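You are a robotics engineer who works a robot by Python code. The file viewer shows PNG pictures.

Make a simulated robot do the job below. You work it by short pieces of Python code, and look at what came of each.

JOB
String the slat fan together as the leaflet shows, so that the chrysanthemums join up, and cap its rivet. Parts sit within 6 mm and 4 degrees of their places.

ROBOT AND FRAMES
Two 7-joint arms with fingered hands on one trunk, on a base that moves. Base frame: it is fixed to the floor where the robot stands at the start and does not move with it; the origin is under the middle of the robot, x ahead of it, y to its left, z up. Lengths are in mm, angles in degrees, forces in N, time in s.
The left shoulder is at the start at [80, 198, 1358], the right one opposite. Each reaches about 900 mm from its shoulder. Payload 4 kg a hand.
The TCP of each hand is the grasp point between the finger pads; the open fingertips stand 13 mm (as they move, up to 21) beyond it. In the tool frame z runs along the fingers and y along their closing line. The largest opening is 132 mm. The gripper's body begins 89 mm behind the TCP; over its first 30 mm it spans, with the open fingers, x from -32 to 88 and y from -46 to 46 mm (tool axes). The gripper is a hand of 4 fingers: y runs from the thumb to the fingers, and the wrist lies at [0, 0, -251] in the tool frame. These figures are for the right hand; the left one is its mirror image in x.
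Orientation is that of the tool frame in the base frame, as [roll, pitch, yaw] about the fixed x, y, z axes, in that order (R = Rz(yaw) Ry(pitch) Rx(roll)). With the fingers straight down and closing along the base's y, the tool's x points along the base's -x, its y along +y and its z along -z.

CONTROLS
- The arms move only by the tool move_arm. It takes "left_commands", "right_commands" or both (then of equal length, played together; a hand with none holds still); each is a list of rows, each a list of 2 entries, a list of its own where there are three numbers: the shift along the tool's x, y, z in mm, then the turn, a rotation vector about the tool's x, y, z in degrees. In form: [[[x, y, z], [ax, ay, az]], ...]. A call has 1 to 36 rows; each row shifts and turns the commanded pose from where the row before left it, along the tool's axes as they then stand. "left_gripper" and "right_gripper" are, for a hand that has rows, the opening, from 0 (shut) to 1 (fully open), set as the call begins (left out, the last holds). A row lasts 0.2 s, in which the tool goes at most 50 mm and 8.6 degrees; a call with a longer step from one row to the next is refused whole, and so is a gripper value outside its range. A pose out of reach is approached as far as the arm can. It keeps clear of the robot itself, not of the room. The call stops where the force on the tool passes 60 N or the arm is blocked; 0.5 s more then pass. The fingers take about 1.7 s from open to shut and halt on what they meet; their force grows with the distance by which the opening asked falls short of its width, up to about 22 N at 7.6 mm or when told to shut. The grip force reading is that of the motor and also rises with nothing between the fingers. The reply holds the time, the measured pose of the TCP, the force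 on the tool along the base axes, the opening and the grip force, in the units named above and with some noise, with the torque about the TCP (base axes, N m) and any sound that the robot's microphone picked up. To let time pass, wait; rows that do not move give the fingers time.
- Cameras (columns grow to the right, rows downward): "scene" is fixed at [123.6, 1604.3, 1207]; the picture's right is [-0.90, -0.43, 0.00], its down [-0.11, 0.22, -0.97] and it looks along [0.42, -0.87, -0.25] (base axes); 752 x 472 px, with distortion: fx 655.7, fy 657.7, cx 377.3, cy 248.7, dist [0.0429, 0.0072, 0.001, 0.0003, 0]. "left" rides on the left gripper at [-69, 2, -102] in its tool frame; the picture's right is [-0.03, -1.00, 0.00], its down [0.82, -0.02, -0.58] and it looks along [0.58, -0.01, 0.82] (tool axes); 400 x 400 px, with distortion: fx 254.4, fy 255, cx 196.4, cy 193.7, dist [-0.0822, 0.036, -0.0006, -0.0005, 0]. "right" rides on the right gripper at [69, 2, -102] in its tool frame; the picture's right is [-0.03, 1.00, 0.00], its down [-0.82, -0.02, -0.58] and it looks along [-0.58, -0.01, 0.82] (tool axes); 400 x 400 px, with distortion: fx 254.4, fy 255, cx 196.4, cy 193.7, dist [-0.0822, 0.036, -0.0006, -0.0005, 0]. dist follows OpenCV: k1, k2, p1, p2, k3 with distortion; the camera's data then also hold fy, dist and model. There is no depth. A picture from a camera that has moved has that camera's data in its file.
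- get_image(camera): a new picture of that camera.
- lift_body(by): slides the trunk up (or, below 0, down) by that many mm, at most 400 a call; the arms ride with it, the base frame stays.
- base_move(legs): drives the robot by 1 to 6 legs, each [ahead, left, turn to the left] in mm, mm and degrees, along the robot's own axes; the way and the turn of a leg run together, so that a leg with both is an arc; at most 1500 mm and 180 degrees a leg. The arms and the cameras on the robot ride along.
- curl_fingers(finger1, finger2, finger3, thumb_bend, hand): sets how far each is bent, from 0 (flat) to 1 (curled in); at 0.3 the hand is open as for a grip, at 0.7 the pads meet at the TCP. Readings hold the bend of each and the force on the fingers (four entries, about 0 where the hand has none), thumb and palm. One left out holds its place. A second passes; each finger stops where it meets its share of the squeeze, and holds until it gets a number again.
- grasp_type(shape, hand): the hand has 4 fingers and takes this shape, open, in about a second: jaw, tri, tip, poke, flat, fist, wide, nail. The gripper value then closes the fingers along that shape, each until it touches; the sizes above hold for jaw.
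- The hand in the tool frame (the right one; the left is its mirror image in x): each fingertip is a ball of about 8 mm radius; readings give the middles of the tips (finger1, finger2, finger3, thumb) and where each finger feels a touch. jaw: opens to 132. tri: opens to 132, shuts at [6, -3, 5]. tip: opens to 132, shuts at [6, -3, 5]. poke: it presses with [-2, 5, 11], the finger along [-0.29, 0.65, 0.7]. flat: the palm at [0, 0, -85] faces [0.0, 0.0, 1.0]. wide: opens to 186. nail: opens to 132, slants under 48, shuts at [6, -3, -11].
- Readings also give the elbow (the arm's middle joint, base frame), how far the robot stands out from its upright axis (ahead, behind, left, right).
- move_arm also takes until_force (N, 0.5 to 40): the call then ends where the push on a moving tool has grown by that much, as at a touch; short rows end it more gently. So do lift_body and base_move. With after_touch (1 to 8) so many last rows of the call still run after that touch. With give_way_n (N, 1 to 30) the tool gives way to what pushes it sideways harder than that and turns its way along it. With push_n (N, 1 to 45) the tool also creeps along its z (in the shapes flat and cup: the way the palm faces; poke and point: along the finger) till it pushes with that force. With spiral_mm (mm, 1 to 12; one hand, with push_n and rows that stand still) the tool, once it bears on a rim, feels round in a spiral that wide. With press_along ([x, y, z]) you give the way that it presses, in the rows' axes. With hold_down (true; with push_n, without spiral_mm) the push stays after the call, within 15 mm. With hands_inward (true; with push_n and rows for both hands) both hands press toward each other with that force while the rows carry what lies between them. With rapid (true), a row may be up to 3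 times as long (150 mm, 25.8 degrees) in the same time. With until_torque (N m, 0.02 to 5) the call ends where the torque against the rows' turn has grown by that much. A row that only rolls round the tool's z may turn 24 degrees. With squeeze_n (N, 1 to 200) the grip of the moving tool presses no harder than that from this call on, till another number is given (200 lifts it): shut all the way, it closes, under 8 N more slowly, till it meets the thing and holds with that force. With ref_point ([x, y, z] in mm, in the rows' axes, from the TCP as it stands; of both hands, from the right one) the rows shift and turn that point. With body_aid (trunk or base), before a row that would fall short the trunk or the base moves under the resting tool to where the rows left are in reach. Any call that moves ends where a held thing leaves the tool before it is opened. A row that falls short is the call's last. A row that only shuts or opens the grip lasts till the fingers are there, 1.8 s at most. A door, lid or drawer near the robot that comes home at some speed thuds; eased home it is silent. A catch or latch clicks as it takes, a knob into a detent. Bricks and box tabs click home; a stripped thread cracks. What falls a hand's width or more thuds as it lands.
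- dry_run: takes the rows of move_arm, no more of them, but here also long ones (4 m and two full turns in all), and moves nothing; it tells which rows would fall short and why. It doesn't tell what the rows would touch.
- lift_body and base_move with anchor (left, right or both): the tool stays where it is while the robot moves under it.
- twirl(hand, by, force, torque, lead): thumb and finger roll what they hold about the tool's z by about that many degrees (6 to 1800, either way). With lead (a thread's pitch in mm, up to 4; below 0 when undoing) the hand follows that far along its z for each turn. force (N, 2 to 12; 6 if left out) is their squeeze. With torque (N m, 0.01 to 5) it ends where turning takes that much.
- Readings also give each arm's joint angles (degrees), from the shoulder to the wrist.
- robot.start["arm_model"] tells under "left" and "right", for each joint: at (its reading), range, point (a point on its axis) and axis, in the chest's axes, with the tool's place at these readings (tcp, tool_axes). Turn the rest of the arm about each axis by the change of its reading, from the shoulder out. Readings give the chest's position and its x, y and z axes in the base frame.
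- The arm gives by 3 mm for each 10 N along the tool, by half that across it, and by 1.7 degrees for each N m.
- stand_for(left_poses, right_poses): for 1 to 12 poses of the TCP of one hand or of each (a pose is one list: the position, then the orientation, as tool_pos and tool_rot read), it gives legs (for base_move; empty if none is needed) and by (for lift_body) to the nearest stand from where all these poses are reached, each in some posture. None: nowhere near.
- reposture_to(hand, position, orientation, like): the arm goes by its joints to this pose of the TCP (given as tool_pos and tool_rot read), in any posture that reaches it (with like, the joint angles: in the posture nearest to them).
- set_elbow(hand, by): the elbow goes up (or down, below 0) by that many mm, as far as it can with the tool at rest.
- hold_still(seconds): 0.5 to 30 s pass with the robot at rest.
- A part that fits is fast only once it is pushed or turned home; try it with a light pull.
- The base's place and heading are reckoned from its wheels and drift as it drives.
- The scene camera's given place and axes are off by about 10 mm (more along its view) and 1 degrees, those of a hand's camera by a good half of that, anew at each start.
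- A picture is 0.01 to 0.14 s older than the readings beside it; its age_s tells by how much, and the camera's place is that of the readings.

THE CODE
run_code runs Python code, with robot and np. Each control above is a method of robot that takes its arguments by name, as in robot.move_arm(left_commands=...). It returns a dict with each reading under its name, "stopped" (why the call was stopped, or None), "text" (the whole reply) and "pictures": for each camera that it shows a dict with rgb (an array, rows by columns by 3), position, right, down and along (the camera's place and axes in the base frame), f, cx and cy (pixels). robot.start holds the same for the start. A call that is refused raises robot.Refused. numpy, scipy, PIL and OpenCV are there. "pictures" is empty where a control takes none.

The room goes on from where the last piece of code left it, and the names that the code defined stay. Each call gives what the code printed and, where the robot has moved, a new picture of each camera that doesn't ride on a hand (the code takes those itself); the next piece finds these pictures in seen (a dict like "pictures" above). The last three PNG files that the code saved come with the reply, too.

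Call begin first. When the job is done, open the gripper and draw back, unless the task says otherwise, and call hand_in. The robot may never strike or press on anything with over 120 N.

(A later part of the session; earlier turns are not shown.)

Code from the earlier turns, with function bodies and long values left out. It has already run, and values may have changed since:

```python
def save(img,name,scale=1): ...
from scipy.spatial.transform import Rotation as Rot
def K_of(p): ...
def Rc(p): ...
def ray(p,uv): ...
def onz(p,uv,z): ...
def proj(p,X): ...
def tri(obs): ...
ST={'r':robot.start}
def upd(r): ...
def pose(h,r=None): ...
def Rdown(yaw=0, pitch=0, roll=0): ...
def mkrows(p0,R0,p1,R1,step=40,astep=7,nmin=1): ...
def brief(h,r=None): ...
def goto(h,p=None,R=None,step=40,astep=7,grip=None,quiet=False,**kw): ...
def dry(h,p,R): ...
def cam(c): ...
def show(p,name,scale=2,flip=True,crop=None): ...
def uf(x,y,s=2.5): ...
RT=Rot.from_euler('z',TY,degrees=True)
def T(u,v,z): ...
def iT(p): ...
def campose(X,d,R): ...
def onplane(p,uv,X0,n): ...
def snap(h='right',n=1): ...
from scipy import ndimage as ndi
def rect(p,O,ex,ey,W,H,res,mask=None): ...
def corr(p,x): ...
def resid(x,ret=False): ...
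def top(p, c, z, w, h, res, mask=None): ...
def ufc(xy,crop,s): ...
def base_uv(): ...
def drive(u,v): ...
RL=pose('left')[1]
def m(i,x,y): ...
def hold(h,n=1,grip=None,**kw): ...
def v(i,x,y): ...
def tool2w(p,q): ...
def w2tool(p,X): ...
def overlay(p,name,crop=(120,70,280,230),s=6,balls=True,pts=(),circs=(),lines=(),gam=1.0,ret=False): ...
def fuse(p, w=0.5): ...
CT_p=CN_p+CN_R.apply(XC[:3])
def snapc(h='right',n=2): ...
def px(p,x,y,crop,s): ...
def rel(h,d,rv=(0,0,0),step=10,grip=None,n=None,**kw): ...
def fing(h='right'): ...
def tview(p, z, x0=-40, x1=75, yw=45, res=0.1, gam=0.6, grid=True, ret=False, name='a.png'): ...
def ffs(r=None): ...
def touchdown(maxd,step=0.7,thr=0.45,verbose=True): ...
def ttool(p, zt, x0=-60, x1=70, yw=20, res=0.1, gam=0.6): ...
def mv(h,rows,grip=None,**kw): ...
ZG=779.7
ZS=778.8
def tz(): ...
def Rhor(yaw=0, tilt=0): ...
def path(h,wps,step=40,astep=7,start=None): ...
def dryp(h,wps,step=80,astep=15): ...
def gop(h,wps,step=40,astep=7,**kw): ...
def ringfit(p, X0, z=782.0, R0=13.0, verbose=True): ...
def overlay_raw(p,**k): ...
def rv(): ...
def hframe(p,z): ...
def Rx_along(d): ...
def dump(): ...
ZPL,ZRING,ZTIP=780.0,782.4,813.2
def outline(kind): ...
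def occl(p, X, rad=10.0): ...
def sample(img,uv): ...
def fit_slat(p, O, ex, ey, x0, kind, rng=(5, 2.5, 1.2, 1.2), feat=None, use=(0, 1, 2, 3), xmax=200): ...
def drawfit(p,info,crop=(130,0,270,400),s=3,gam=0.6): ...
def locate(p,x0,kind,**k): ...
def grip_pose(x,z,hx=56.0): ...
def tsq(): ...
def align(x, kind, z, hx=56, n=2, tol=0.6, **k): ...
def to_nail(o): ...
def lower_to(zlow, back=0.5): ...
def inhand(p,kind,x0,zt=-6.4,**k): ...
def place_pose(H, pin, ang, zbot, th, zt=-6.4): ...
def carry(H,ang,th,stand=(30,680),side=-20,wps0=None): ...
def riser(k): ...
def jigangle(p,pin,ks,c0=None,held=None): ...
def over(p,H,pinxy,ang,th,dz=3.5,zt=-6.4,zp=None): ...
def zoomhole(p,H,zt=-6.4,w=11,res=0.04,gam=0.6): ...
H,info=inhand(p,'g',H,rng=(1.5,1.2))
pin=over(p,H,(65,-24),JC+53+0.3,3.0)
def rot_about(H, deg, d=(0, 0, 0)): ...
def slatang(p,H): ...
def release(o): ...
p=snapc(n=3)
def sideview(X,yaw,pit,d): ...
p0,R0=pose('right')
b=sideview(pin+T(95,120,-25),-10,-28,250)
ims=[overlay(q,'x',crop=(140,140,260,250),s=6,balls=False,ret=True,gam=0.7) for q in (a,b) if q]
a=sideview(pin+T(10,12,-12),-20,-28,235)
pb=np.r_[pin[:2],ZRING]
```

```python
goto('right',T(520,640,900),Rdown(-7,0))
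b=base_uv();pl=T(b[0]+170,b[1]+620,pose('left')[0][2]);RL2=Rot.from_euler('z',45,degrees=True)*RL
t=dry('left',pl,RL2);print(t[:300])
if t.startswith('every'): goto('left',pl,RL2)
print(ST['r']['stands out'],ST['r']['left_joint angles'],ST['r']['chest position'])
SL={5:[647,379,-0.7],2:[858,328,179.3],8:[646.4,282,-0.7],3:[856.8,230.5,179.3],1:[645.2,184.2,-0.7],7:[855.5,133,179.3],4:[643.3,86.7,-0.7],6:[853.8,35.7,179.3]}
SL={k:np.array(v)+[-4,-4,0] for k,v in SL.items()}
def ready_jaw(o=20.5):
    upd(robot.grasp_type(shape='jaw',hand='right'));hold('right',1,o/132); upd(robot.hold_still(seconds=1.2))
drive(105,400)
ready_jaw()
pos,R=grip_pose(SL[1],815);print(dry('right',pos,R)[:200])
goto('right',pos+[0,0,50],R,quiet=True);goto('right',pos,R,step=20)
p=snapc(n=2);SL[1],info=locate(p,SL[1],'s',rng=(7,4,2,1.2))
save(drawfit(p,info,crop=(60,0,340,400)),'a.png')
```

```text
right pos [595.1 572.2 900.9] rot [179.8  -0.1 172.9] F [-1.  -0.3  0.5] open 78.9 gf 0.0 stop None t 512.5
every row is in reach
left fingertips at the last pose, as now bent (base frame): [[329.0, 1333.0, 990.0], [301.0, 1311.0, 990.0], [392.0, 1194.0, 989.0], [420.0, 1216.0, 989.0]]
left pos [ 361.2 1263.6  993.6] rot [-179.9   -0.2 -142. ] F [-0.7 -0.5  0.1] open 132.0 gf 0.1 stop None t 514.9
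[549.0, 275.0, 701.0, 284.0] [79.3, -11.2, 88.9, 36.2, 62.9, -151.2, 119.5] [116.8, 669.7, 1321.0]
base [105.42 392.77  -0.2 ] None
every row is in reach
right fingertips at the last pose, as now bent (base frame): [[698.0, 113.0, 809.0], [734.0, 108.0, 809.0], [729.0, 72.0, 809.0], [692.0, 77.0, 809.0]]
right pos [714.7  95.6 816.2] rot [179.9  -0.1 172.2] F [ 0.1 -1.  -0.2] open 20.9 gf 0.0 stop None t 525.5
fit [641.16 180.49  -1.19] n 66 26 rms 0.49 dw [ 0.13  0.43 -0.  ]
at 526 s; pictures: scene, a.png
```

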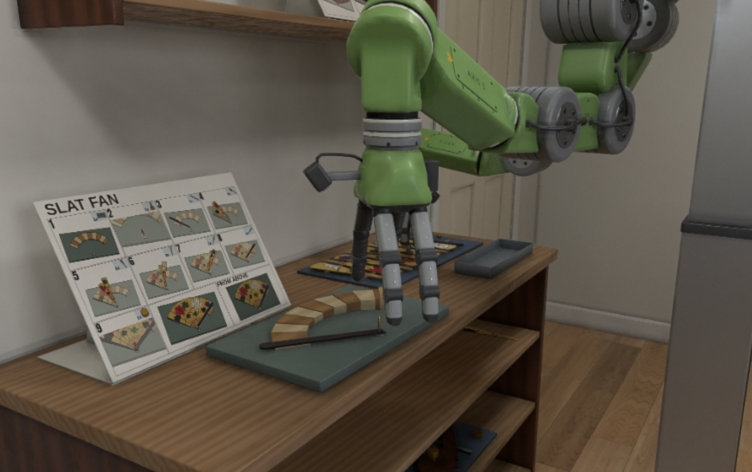

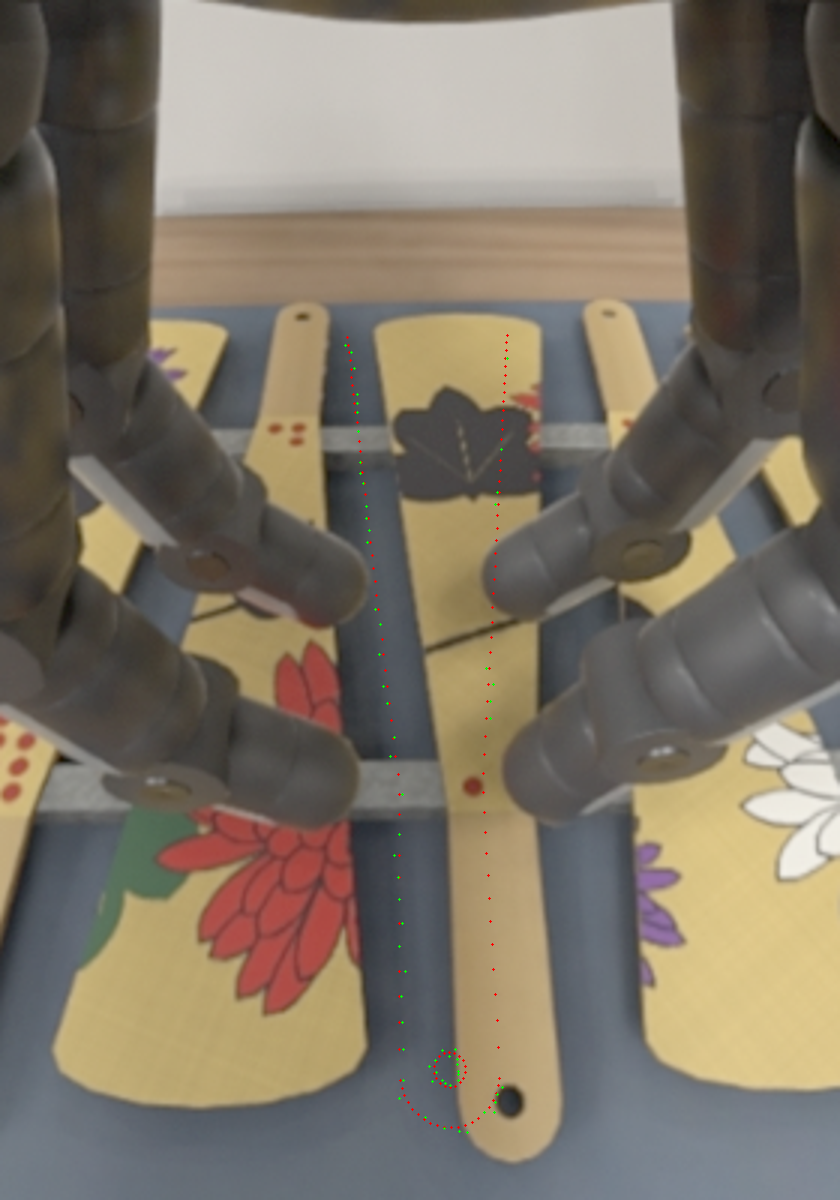

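```python
def coarse(p,x0,kind,du=20,dv=20,da=9):
    P,N,grp=outline(kind);k=(grp<3)&((P[:,0]<120)|(np.arange(len(P))%2==0));P,N=P[k],N[k]
    rgb=p['rgb'].astype(float);F=rgb[...,0]-rgb[...,2]
    z=ZG if kind=='g' else ZS;res=1.0
    u0,v0=x0[0]-260,x0[1]-130
    U,V=np.meshgrid(u0+np.arange(520),v0+np.arange(260),indexing='ij')
    X=RT.apply(np.c_[U.ravel(),V.ravel(),np.full(U.size,z)])
    c=(X-p['position'])@Rc(p);vis=(c[:,2]>10)&(np.abs(c[:,0]/c[:,2])<0.8)&(np.abs(c[:,1]/c[:,2])<0.86)
    G=np.full(U.size,np.nan);uv=proj(p,X[vis]);g=sample(F,uv);g[~((uv>0)&(uv<399)).all(1)|occl(p,X[vis])]=np.nan;G[vis]=g
    G=np.clip(G.reshape(U.shape),-8,8 if kind=='g' else 40)
    best=(-1e9,None);DU,DV=np.meshgrid(np.arange(-du,du+1,1.5),np.arange(-dv,dv+1,1.0),indexing='ij');D=np.c_[DU.ravel(),DV.ravel()]
    for a in np.arange(-da,da+0.1,0.75):
        an=np.radians(x0[2]+a);Rm=np.array([[np.cos(an),-np.sin(an)],[np.sin(an),np.cos(an)]])
        sc=0
        vals=[]
        for sg in (-1,1):
            Q=(P+sg*1.8*N)@Rm.T+[260,130];I=np.round(Q[None]+D[:,None]).astype(int)
            vals.append(G[np.clip(I[...,0],0,519),np.clip(I[...,1],0,259)])
        sc=np.nansum(vals[0]-vals[1],1);j=sc.argmax()
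        if sc[j]>best[0]: best=(sc[j],np.r_[x0[:2]+D[j],x0[2]+a])
    return best[1]
def find(p,x0,kind,**k):
    xc=coarse(p,np.array(x0,float),kind,**k);print('coarse',xc);return locate(p,xc,kind,rng=(2.5,1.5,1.2))
old=np.array([641.2,180.2,-0.7])
SL[1],info=find(p,old,'s')
for k in SL:
    if k!=1: SL[k][:2]+=SL[1][:2]-old[:2]
save(drawfit(p,info,crop=(60,0,340,400)),'a.png')
```

```text
coarse [636.2  172.2   -1.45]
fit [636.42 171.27  -1.24] n 111 39 rms 0.06 dw [0.02 0.24 0.18]
at 526 s; pictures: a.png
```

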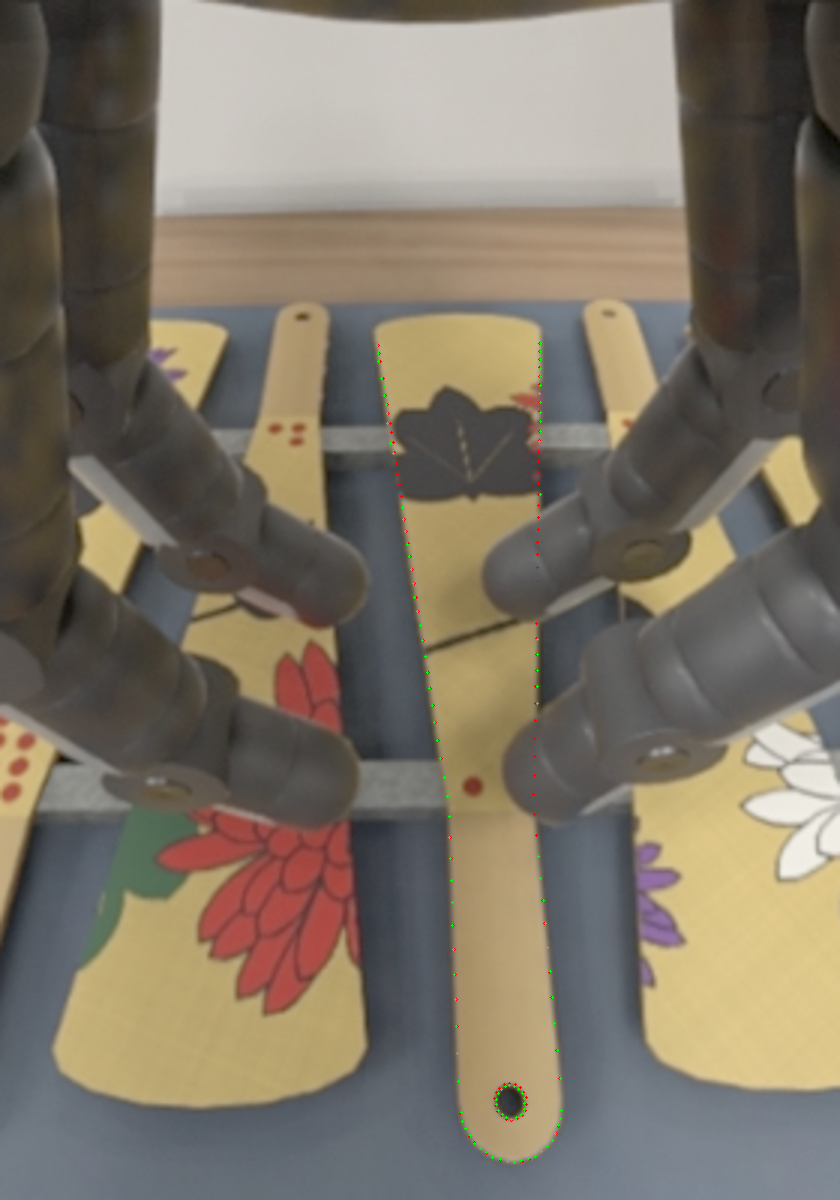

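```python
def spread(x,kind='s',hx=57,o=46,depth=4.0):
    x,p,info=align(x,kind,799,hx=hx,n=3,tol=0.8)
    p=snapc(n=1);z=p['tp'][2]-15;d=z-(ZS-depth)
    rel('right',[0,0,d-3],step=3)
    for i in range(3):
        rel('right',[0,0,1.0])
        if ffs().max()>0.6: print('  touch');break
    tsq()
    hold('right',1,(o-14)/132,squeeze_n=6);hold('right',1,o/132);tsq()
    rel('right',[0,0,-25],step=8)
    p=snapc(n=2);x,info=locate(p,x,kind,rng=(3,1.5,1.2));return x,p
SL[1],p=spread(SL[1])
tview(p,ZS,x0=-160,x1=72,yw=110,res=0.22,gam=0.8)
```

```text
fit [636.39 171.19  -1.24] n 111 39 rms 0.06 dw [0.01 0.24 0.21]
  corr [  3.74 -11.42  16.83] [ 0.06 -0.11  0.46]
fit [636.2  170.68  -1.31] n 118 39 rms 0.07 dw [-0.02  0.19  0.23]
  corr [ 1.24 -0.59  0.27] [ 0.15  0.14 -0.04]
fit [636.63 170.84  -1.32] n 120 39 rms 0.07 dw [-0.02  0.17  0.21]
  corr [-0.01  0.99 -0.34] [-0.16 -0.32 -0.03]
  tp [693.81 172.04 790.4 ] ff [0.  0.1 0.  0.  0.  0.1] open 20.9 touch None
  tp [693.71 172.02 790.5 ] ff [0.1 0.1 0.1 0.  0.  0. ] open 45.7 touch None
fit [636.37 170.62  -1.3 ] n 130 39 rms 0.06 dw [-0.03  0.21  0.24]
at 535 s; pictures: scene, a.png
```

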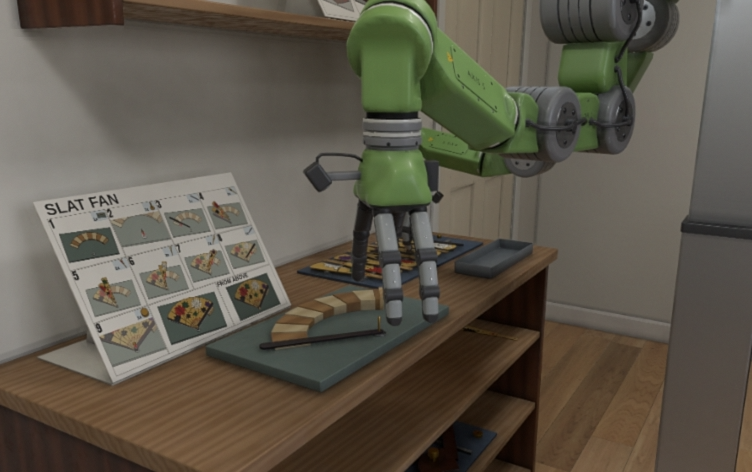

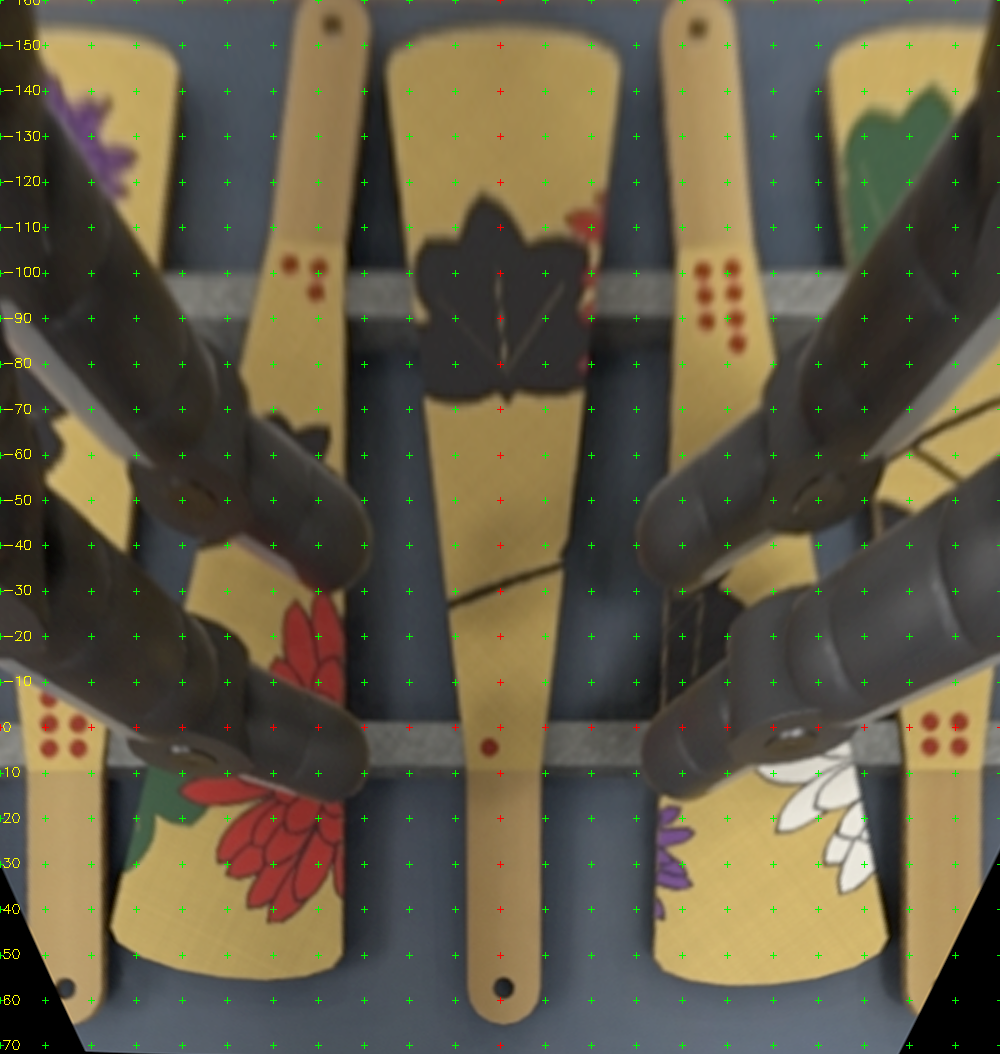

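```python
def pick(x,kind='s',hx=57,o=24,zlow=773.8,sq=6):
    to_nail(o)
    x,p,info=align(x,kind,786,hx=hx,n=4,tol=0.7)
    lower_to(zlow)
    p=snapc(n=1);print('  z',p['tp'][2]);x2,_=locate(p,x,kind,rng=(2,1.2));print('  slat in tool',w2tool(p,T(x2[0],x2[1],ZS)))
    r=hold('right',1,0.0,squeeze_n=sq);upd(robot.hold_still(seconds=0.5));tsq();print('t',ST['r']['time'])
    rel('right',[0,0,-12],step=5)
    p=snapc(n=2);tsq();H,info=inhand(p,kind,[hx,-0.6,180],rng=(3,1.5,1.2))
    return H,p,info
def fartip(p,H,kind='s'):
    # height (tool z) of the slat's far end, from its row in the picture
    d=np.array([np.cos(np.radians(H[2])),np.sin(np.radians(H[2]))]);e=np.array(H[:2])+d*(211.3 if kind=='s' else 212.5)
    zs=np.arange(-20,25,0.1);uv=proj(p,tool2w(p,np.c_[np.full(len(zs),e[0]),np.full(len(zs),e[1]),zs]))
    rgb=p['rgb'].astype(float);F=rgb[...,0]+rgb[...,1]-1.5*rgb[...,2]
    g=ndi.gaussian_filter1d(sample(F,uv),6,order=1);return zs[np.abs(g).argmax()]
H,p,info=pick(SL[1]);print(fartip(p,H))
save(drawfit(p,info,crop=(60,0,340,400)),'a.png')
```

```text
fit [636.4  170.62  -1.3 ] n 122 39 rms 0.07 dw [-0.01  0.22  0.22]
  corr [ 0.17 -0.13 28.88] [ 0.01  0.11 -0.04]
fit [636.69 170.16  -1.31] n 121 39 rms 0.06 dw [-0.01  0.18  0.21]
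  corr [ 1.08  0.53 -0.25] [ 0.03  0.09 -0.02]
fit [636.25 170.93  -1.31] n 123 39 rms 0.05 dw [-0.07  0.19  0.25]
  corr [-0.28 -0.24 -1.15] [ 0.04  0.07 -0.02]
fit [636.63 171.41  -1.27] n 121 39 rms 0.05 dw [-0.01  0.17  0.24]
  corr [-0.3  -0.53  1.15] [ 0.05  0.07 -0.03]
  lowered to 773.8 hit False
  tp [694.2  170.47 771.7 ] ff [0.1 0.  0.1 0.1 0.2 0. ] open 23.1 touch None
  z 771.7855575374701
fit [636.44 171.46  -1.27] n 122 39 rms 0.05 dw [-0.    0.15  0.22]
  slat in tool [57.4  -0.54 -7.13]
  tp [693.72 171.12 772.9 ] ff [2.7 6.6 6.9 0.  2.  0. ] open 13.9 touch [[15.5, 7.2, -4.4], [-20.7, 11.4, -4.3], [-18.6, -10.7, -4.7], [21.5, -8.9, -5.2]]
t 552.8
  tp [692.95 170.82 783.  ] ff [2.7 6.9 8.2 0.  2.2 0. ] open 13.2 touch [[15.2, 7.3, -4.0], [-20.7, 10.5, -3.2], [-20.0, -11.9, -3.7], [22.6, -8.8, -3.9]]
in hand [ 57.27  -1.99 178.97] n 105 39 rms 0.05 dw [-0.03  0.12  0.19]
15.300000000000502
at 554 s; pictures: scene, a.png
```

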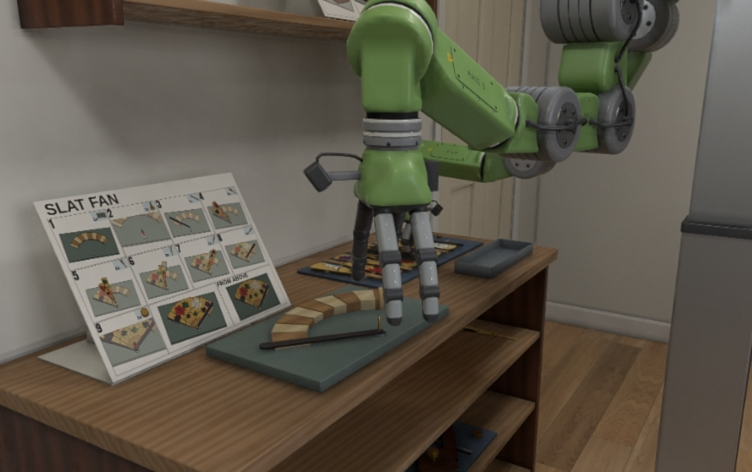

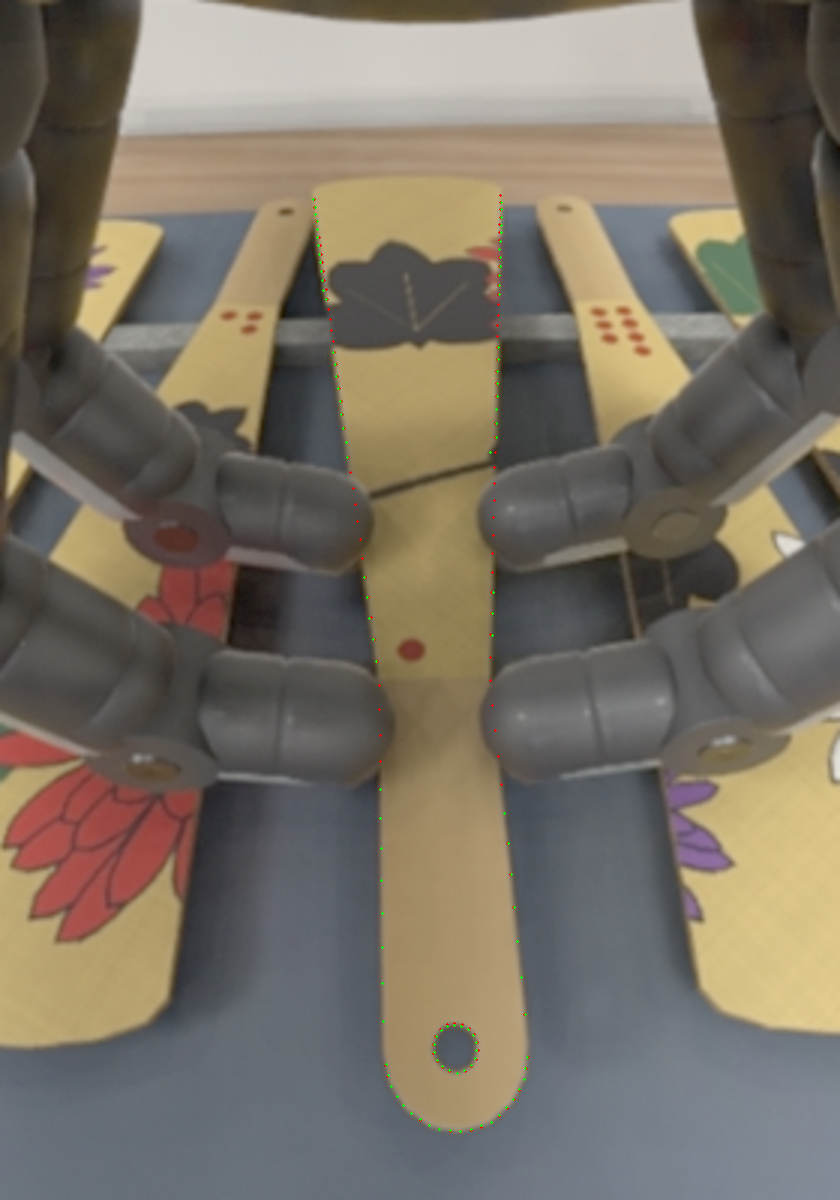

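```python
def fartip(p,H,kind='s'):
    d=np.array([np.cos(np.radians(H[2])),np.sin(np.radians(H[2]))]);e=np.array(H[:2])+d*(211.3 if kind=='s' else 212.5)
    zs=np.arange(-16,4,0.1);uv=proj(p,tool2w(p,np.c_[np.full(len(zs),e[0]),np.full(len(zs),e[1]),zs]))
    rgb=p['rgb'].astype(float)
    g=sum(ndi.gaussian_filter1d(sample(rgb[...,i],uv),6,order=1)**2 for i in range(3));return round(zs[g.argmax()],1)
print('far tip z',fartip(p,H))
PIN0=np.array([486.7,676.4])
PT=pin.copy();PT[:2]+=T(-4,-4,0)[:2]
def angk(k): return 45.5-13*(k-1)
JC=-2.3
def stand_jig():
    q=iT(PT);return (q[0]-456,q[1]+4)
p=carry(H,JC+angk(1)+0.3,2.1,stand=stand_jig())
if p is not None:
    print('far tip z',fartip(p,H))
    show(p,'b.png',2.5)
    tview(p,ZTIP,x0=20,x1=75,yw=45,res=0.075)
```

```text
far tip z -4.3
  tp [603.15 428.7  844.1 ] ff [ 2.3  7.  10.6  0.   1.5  0. ] open 13.3 touch [[14.0, 7.0, -3.9], [-20.2, 10.8, -4.4], [-18.6, -12.3, -4.0], [23.3, -8.4, -4.0]]
base [ 23.06 666.38  -0.3 ] None
  tp [509.1  722.83 818.9 ] ff [ 2.2  7.3 10.6  0.   1.4  0.1] open 13.3 touch [[13.0, 7.2, -3.9], [-19.9, 11.5, -4.8], [-19.4, -12.5, -4.0], [22.6, -9.2, -3.6]]
t 561.9
far tip z -15.0
at 562 s; pictures: scene, b.png, a.png
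```

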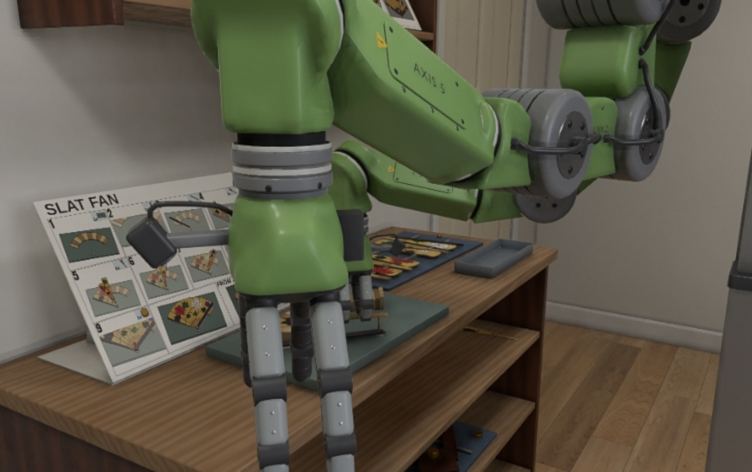

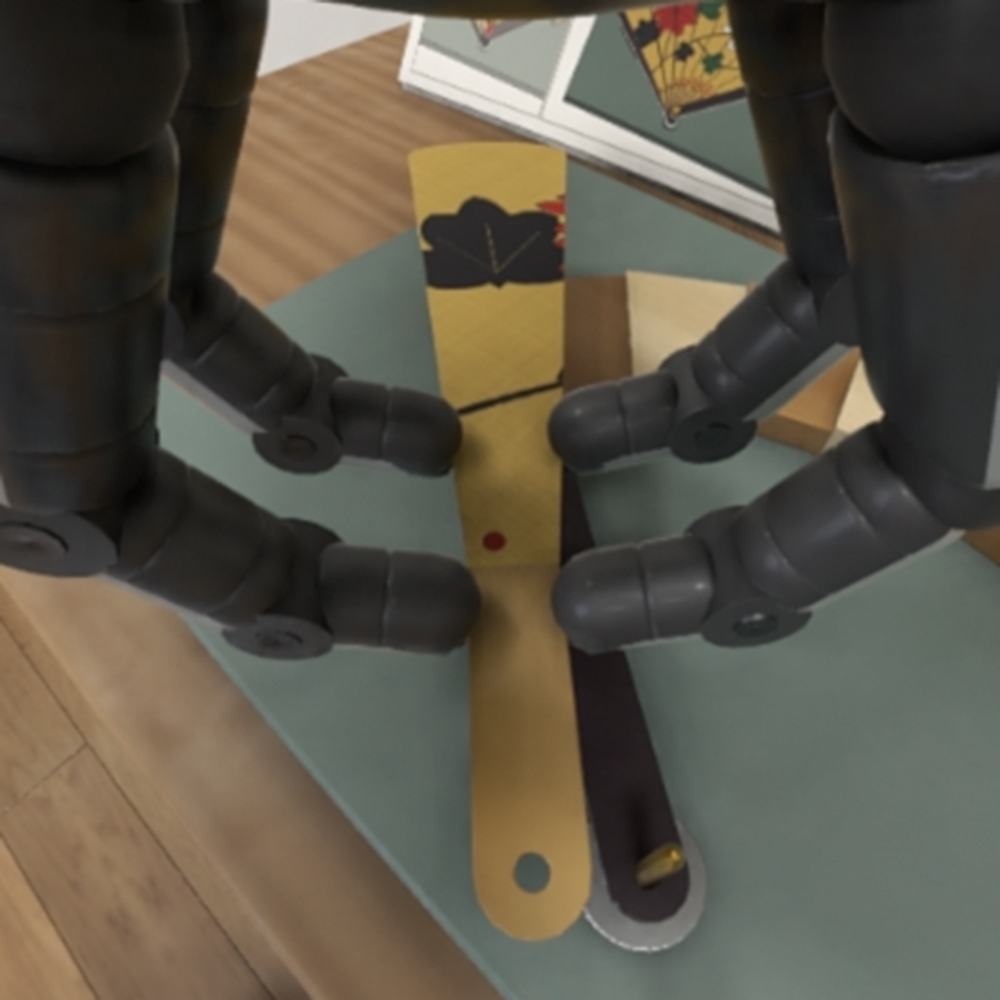

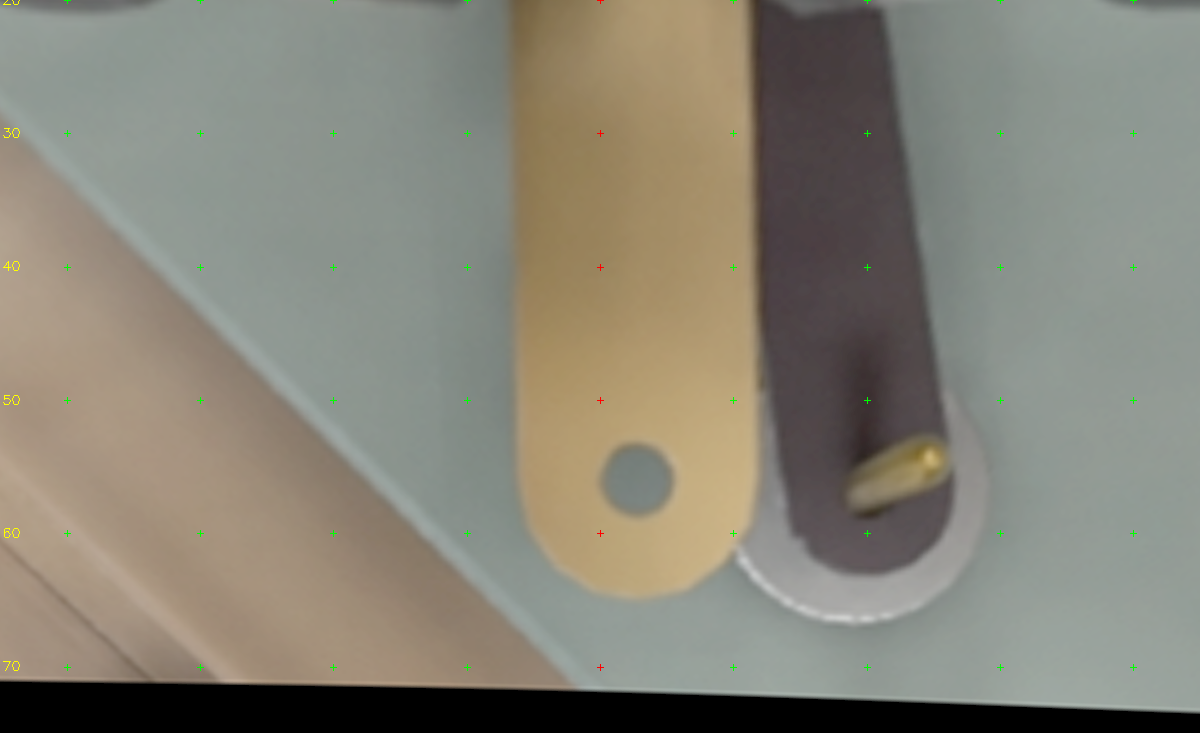

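```python
def featS(p):
    rgb=p['rgb'].astype(float);return rgb[...,0]-rgb[...,2]
def stage_over(p,H,pinpx,k,kind='s',th=2.1,dz=4.5):
    H,info=inhand(p,kind,H,rng=(1.5,1.2),feat=featS(p) if kind=='s' else None)
    xy=(20+pinpx[1]*0.075,45-pinpx[0]*0.075)
    pin=over(p,H,xy,JC+(angk(k) if k<9 else -53)+0.3,th,dz=dz)
    p=snapc(n=2);tsq()
    print('slat',round(slatang(p,H),2),'jig',jigangle(p,pin,range(k+1,11)),'pin in tool',w2tool(p,pin),'t',ST['r']['time'])
    save(zoomhole(p,H),'a.png');show(p,'b.png',2)
    return p,H,pin
p,H,pin=stage_over(p,H,(932,457),1)
```

```text
in hand [ 57.21  -2.42 178.72] n 101 39 rms 0.07 dw [-0.09  0.15  0.16]
move [ -2.93 -22.52   5.91] [-0.18 -0.35  0.04]
  tp [526.79 710.09 814.3 ] ff [ 2.1  7.6 11.1  0.   1.5  0. ] open 13.3 touch [[13.7, 7.3, -4.0], [-19.7, 11.7, -4.8], [-18.5, -11.2, -3.8], [22.3, -8.6, -4.5]]
slat 43.56 jig [(2, 16, np.float64(-3.8), np.float64(0.1)), (3, 7, np.float64(-2.05), np.float64(3.1))] pin in tool [58.63 -2.71  1.41] t 564.0
at 564 s; pictures: scene, a.png, b.png
```

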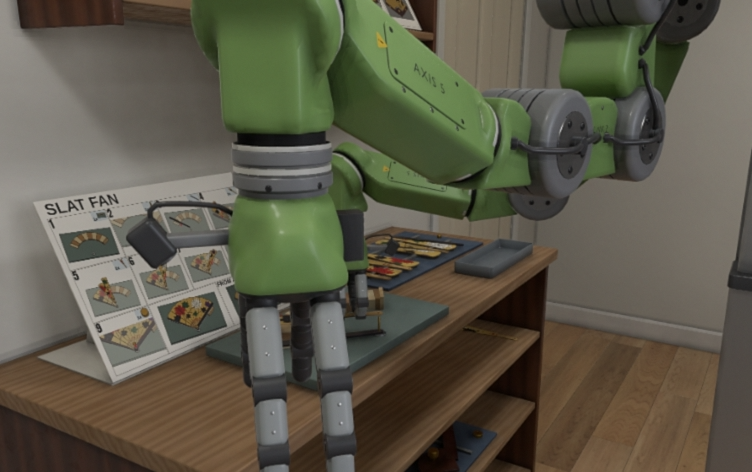

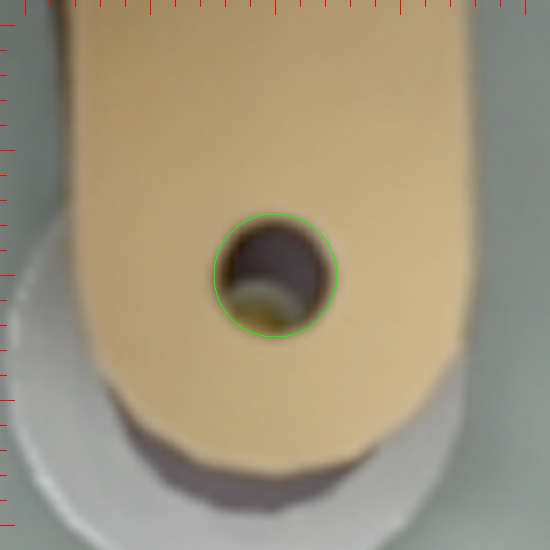

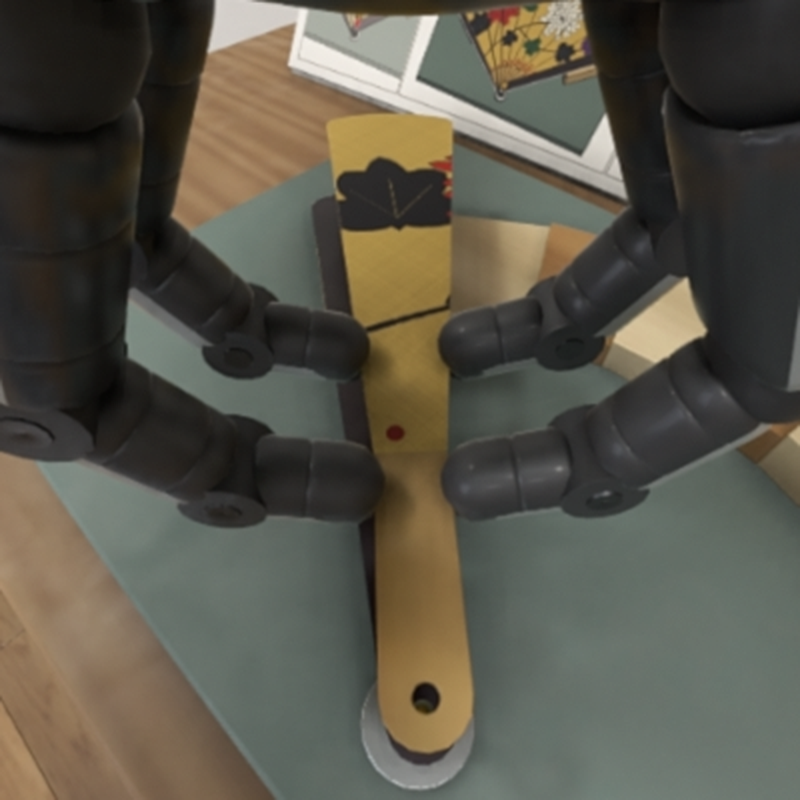

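```python
def pinoff(p,H,pin,px,py,below=3.5,w=11,res=0.04,zt=-6.4):
    app=np.array([H[0]-w+py*res,H[1]+w-px*res]);z=w2tool(p,pin)[2]+below
    tr=CT_p[:2]+(app-CT_p[:2])*(z-CT_p[2])/(zt-CT_p[2]);print('pin offset',tr-H[:2]);return tr-H[:2]
def thread(p,H,pin,off,dang,k,th=2.1):
    rot_about(H,dang,(off[0],off[1],0))
    zt=w2tool(p,pin)[2];d=zt+4.3
    rel('right',[0,0,d-1.5],step=2);q=snapc(n=2);a=zoomhole(q,H);print('pin in tool',w2tool(q,pin))
    return q,a
off=pinoff(p,H,pin,259,326)
p,a=thread(p,H,pin,off,0.15,1)
save(a,'a.png')
```

```text
pin offset [1.13 0.3 ]
pin in tool [55.9  -2.41 -3.13]
at 566 s; pictures: scene, a.png
```

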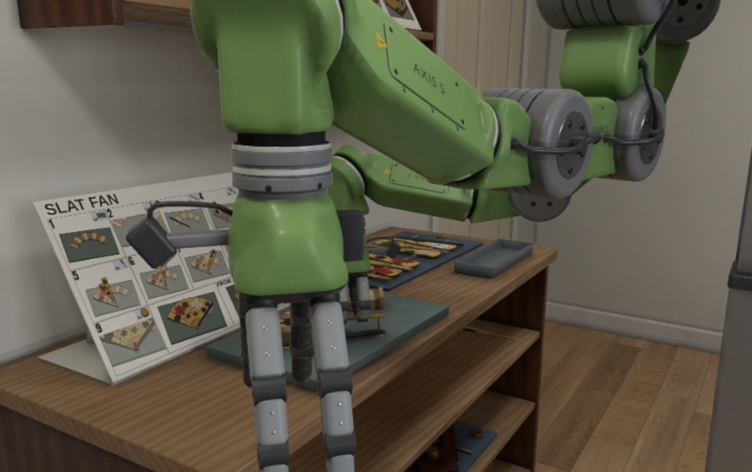

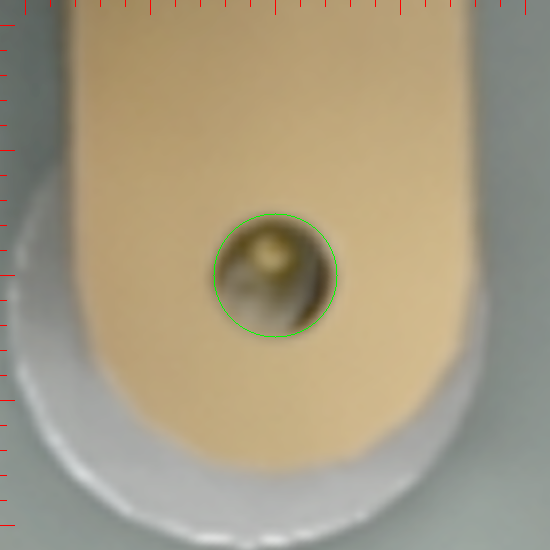

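```python
rel('right',[-0.8,0.1,0])
ims=[]
def st(k,w=11):
    p=snapc(n=2);tsq();ims.append(zoomhole(p,H,w=w,res=w/275));print('slat',round(slatang(p,H),2),'jig',[(a,b,float(c),float(d)) for a,b,c,d in jigangle(p,pin,range(k+1,11))],'pin',w2tool(p,pin),'F',ST['r']['right_mean force'],'t',ST['r']['time']);return p
rel('right',[0,0,3],step=1);p=st(1)
rel('right',[0,0,5],step=1.5);p=st(1)
save(np.hstack(ims),'a.png');show(p,'b.png',2)
```

```text
tp [524.76 708.53 806.8 ] ff [ 2.3  7.7 11.2  0.1  1.5  0. ] open 13.3 touch [[15.0, 6.0, -4.4], [-20.5, 10.8, -4.7], [-18.9, -12.3, -4.1], [22.8, -9.3, -4.2]]
slat 44.07 jig [(2, 17, -2.35, 2.7), (3, 11, -2.25, 2.9)] pin [56.11 -2.6  -6.51] F [-0.05, -0.49, -0.14] t 568.0
  tp [526.39 710.04 802.2 ] ff [ 2.2  7.8 11.3  0.   1.5  0. ] open 13.3 touch [[13.9, 7.4, -2.8], [-20.0, 10.4, -4.5], [-19.0, -12.2, -3.7], [23.3, -9.1, -4.5]]
slat 44.1 jig [(2, 17, -2.2, 3.2), (3, 12, -2.05, 2.8)] pin [ 58.42  -2.58 -11.03] F [-0.1, 0.03, 0.19] t 569.7
at 570 s; pictures: scene, a.png, b.png
```

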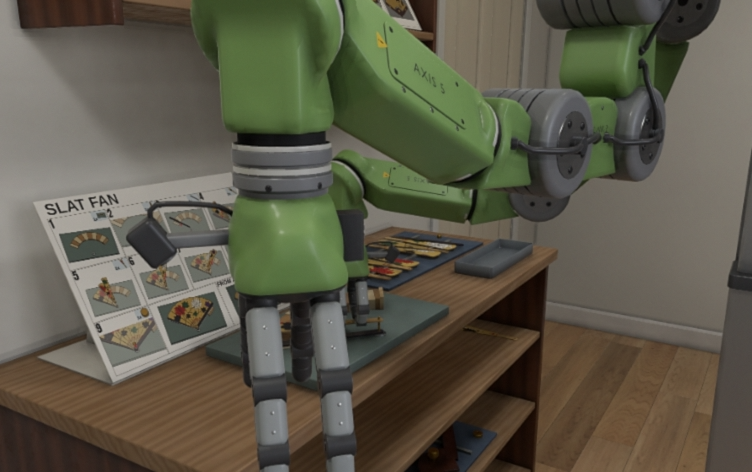

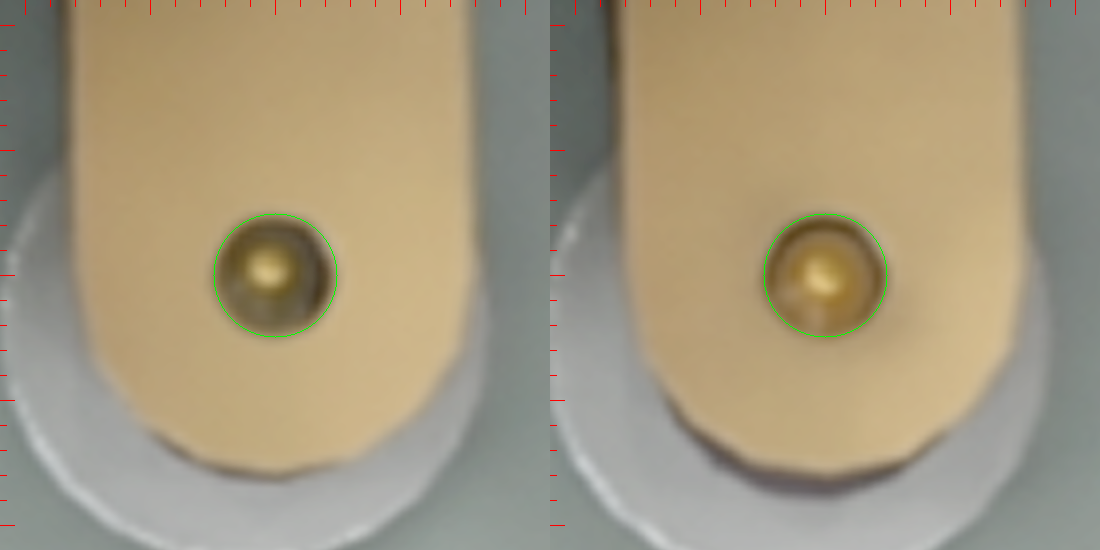

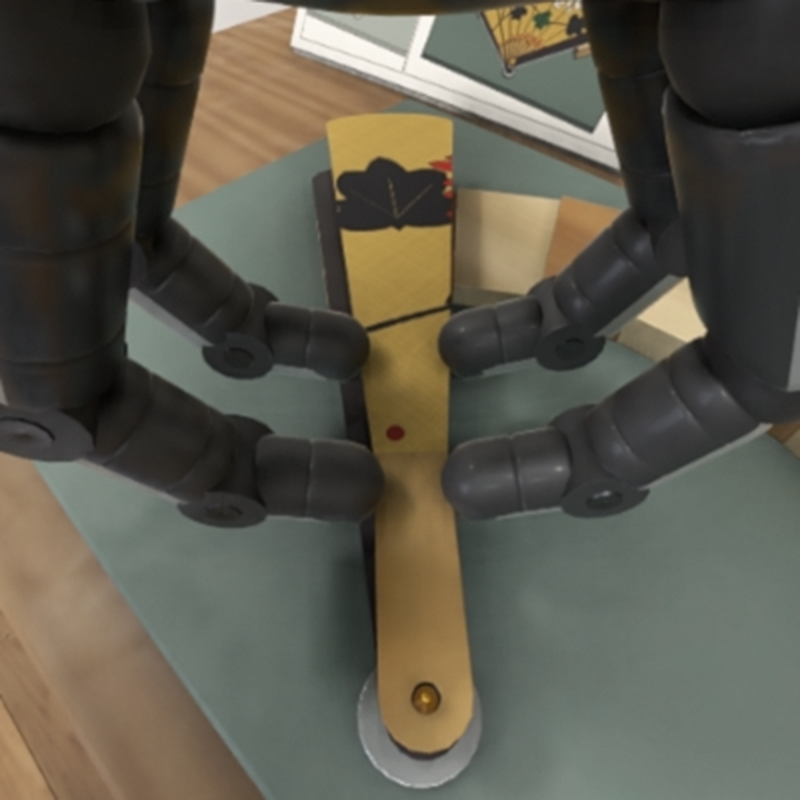

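```python
def ztop(k): return 786.5+2.1*k   # top of the stack with k painted slats
def setdown(k,dang,clear=1.5,o=27,d0=(0,0,0)):
    global ims
    ims=[]
    rot_about(H,dang,d0)
    zt=ztop(k-1)+clear-3.2
    p=snapc(n=1);d=p['tp'][2]-zt
    if d>5:
        rel('right',[0,0,d-3.5],step=2);p=st(k);d=p['tp'][2]-zt
    if d>0.3: rel('right',[0,0,d],step=1)
    p=st(k);return p
def letgo(k,o=27):
    release(o)
    p=st(k)
    rel('right',[0,0,-10],step=3);rel('right',[0,0,-35],step=8,grip=45/132)
    p=snapc(n=3);show(p,'b.png',2.5);save(np.hstack(ims[-3:]),'a.png');return p
p=setdown(1,-0.45)
p=letgo(1)
```

```text
tp [526.53 708.95 789.  ] ff [ 2.2  8.6 11.8  0.1  1.7  0. ] open 13.7 touch [[14.1, 6.9, -4.3], [-20.0, 11.3, -5.1], [-18.1, -10.5, -4.5], [21.9, -9.0, -4.6]]
slat 43.66 jig [(2, 17, -2.35, 4.5), (3, 17, -2.2, 2.8)] pin [ 57.75  -2.51 -24.69] F [0.18, 0.45, 0.1] t 573.2
  tp [525.74 707.95 785.  ] ff [ 2.2  8.4 11.6  0.   1.6  0.1] open 13.7 touch [[13.8, 7.5, -4.1], [-20.1, 10.7, -4.9], [-17.8, -11.8, -3.6], [21.2, -8.9, -3.9]]
slat 43.63 jig [(2, 17, -2.45, 8.3), (3, 17, -2.4, 2.8)] pin [ 56.39  -2.24 -28.8 ] F [0.08, 0.02, -0.34] t 575.1
  tp [525.74 707.95 785.1 ] ff [0.1 0.  0.  0.  0.  0. ] open 27.0 touch None
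  tp [525.74 707.95 785.1 ] ff [0.  0.  0.  0.1 0.  0. ] open 27.0 touch None
slat 43.63 jig [(2, 17, -2.45, 8.4), (3, 17, -2.4, 2.8)] pin [ 56.38  -2.2  -28.7 ] F [-0.04, -0.09, 0.12] t 578.2
at 581 s; pictures: scene, b.png, a.png
```

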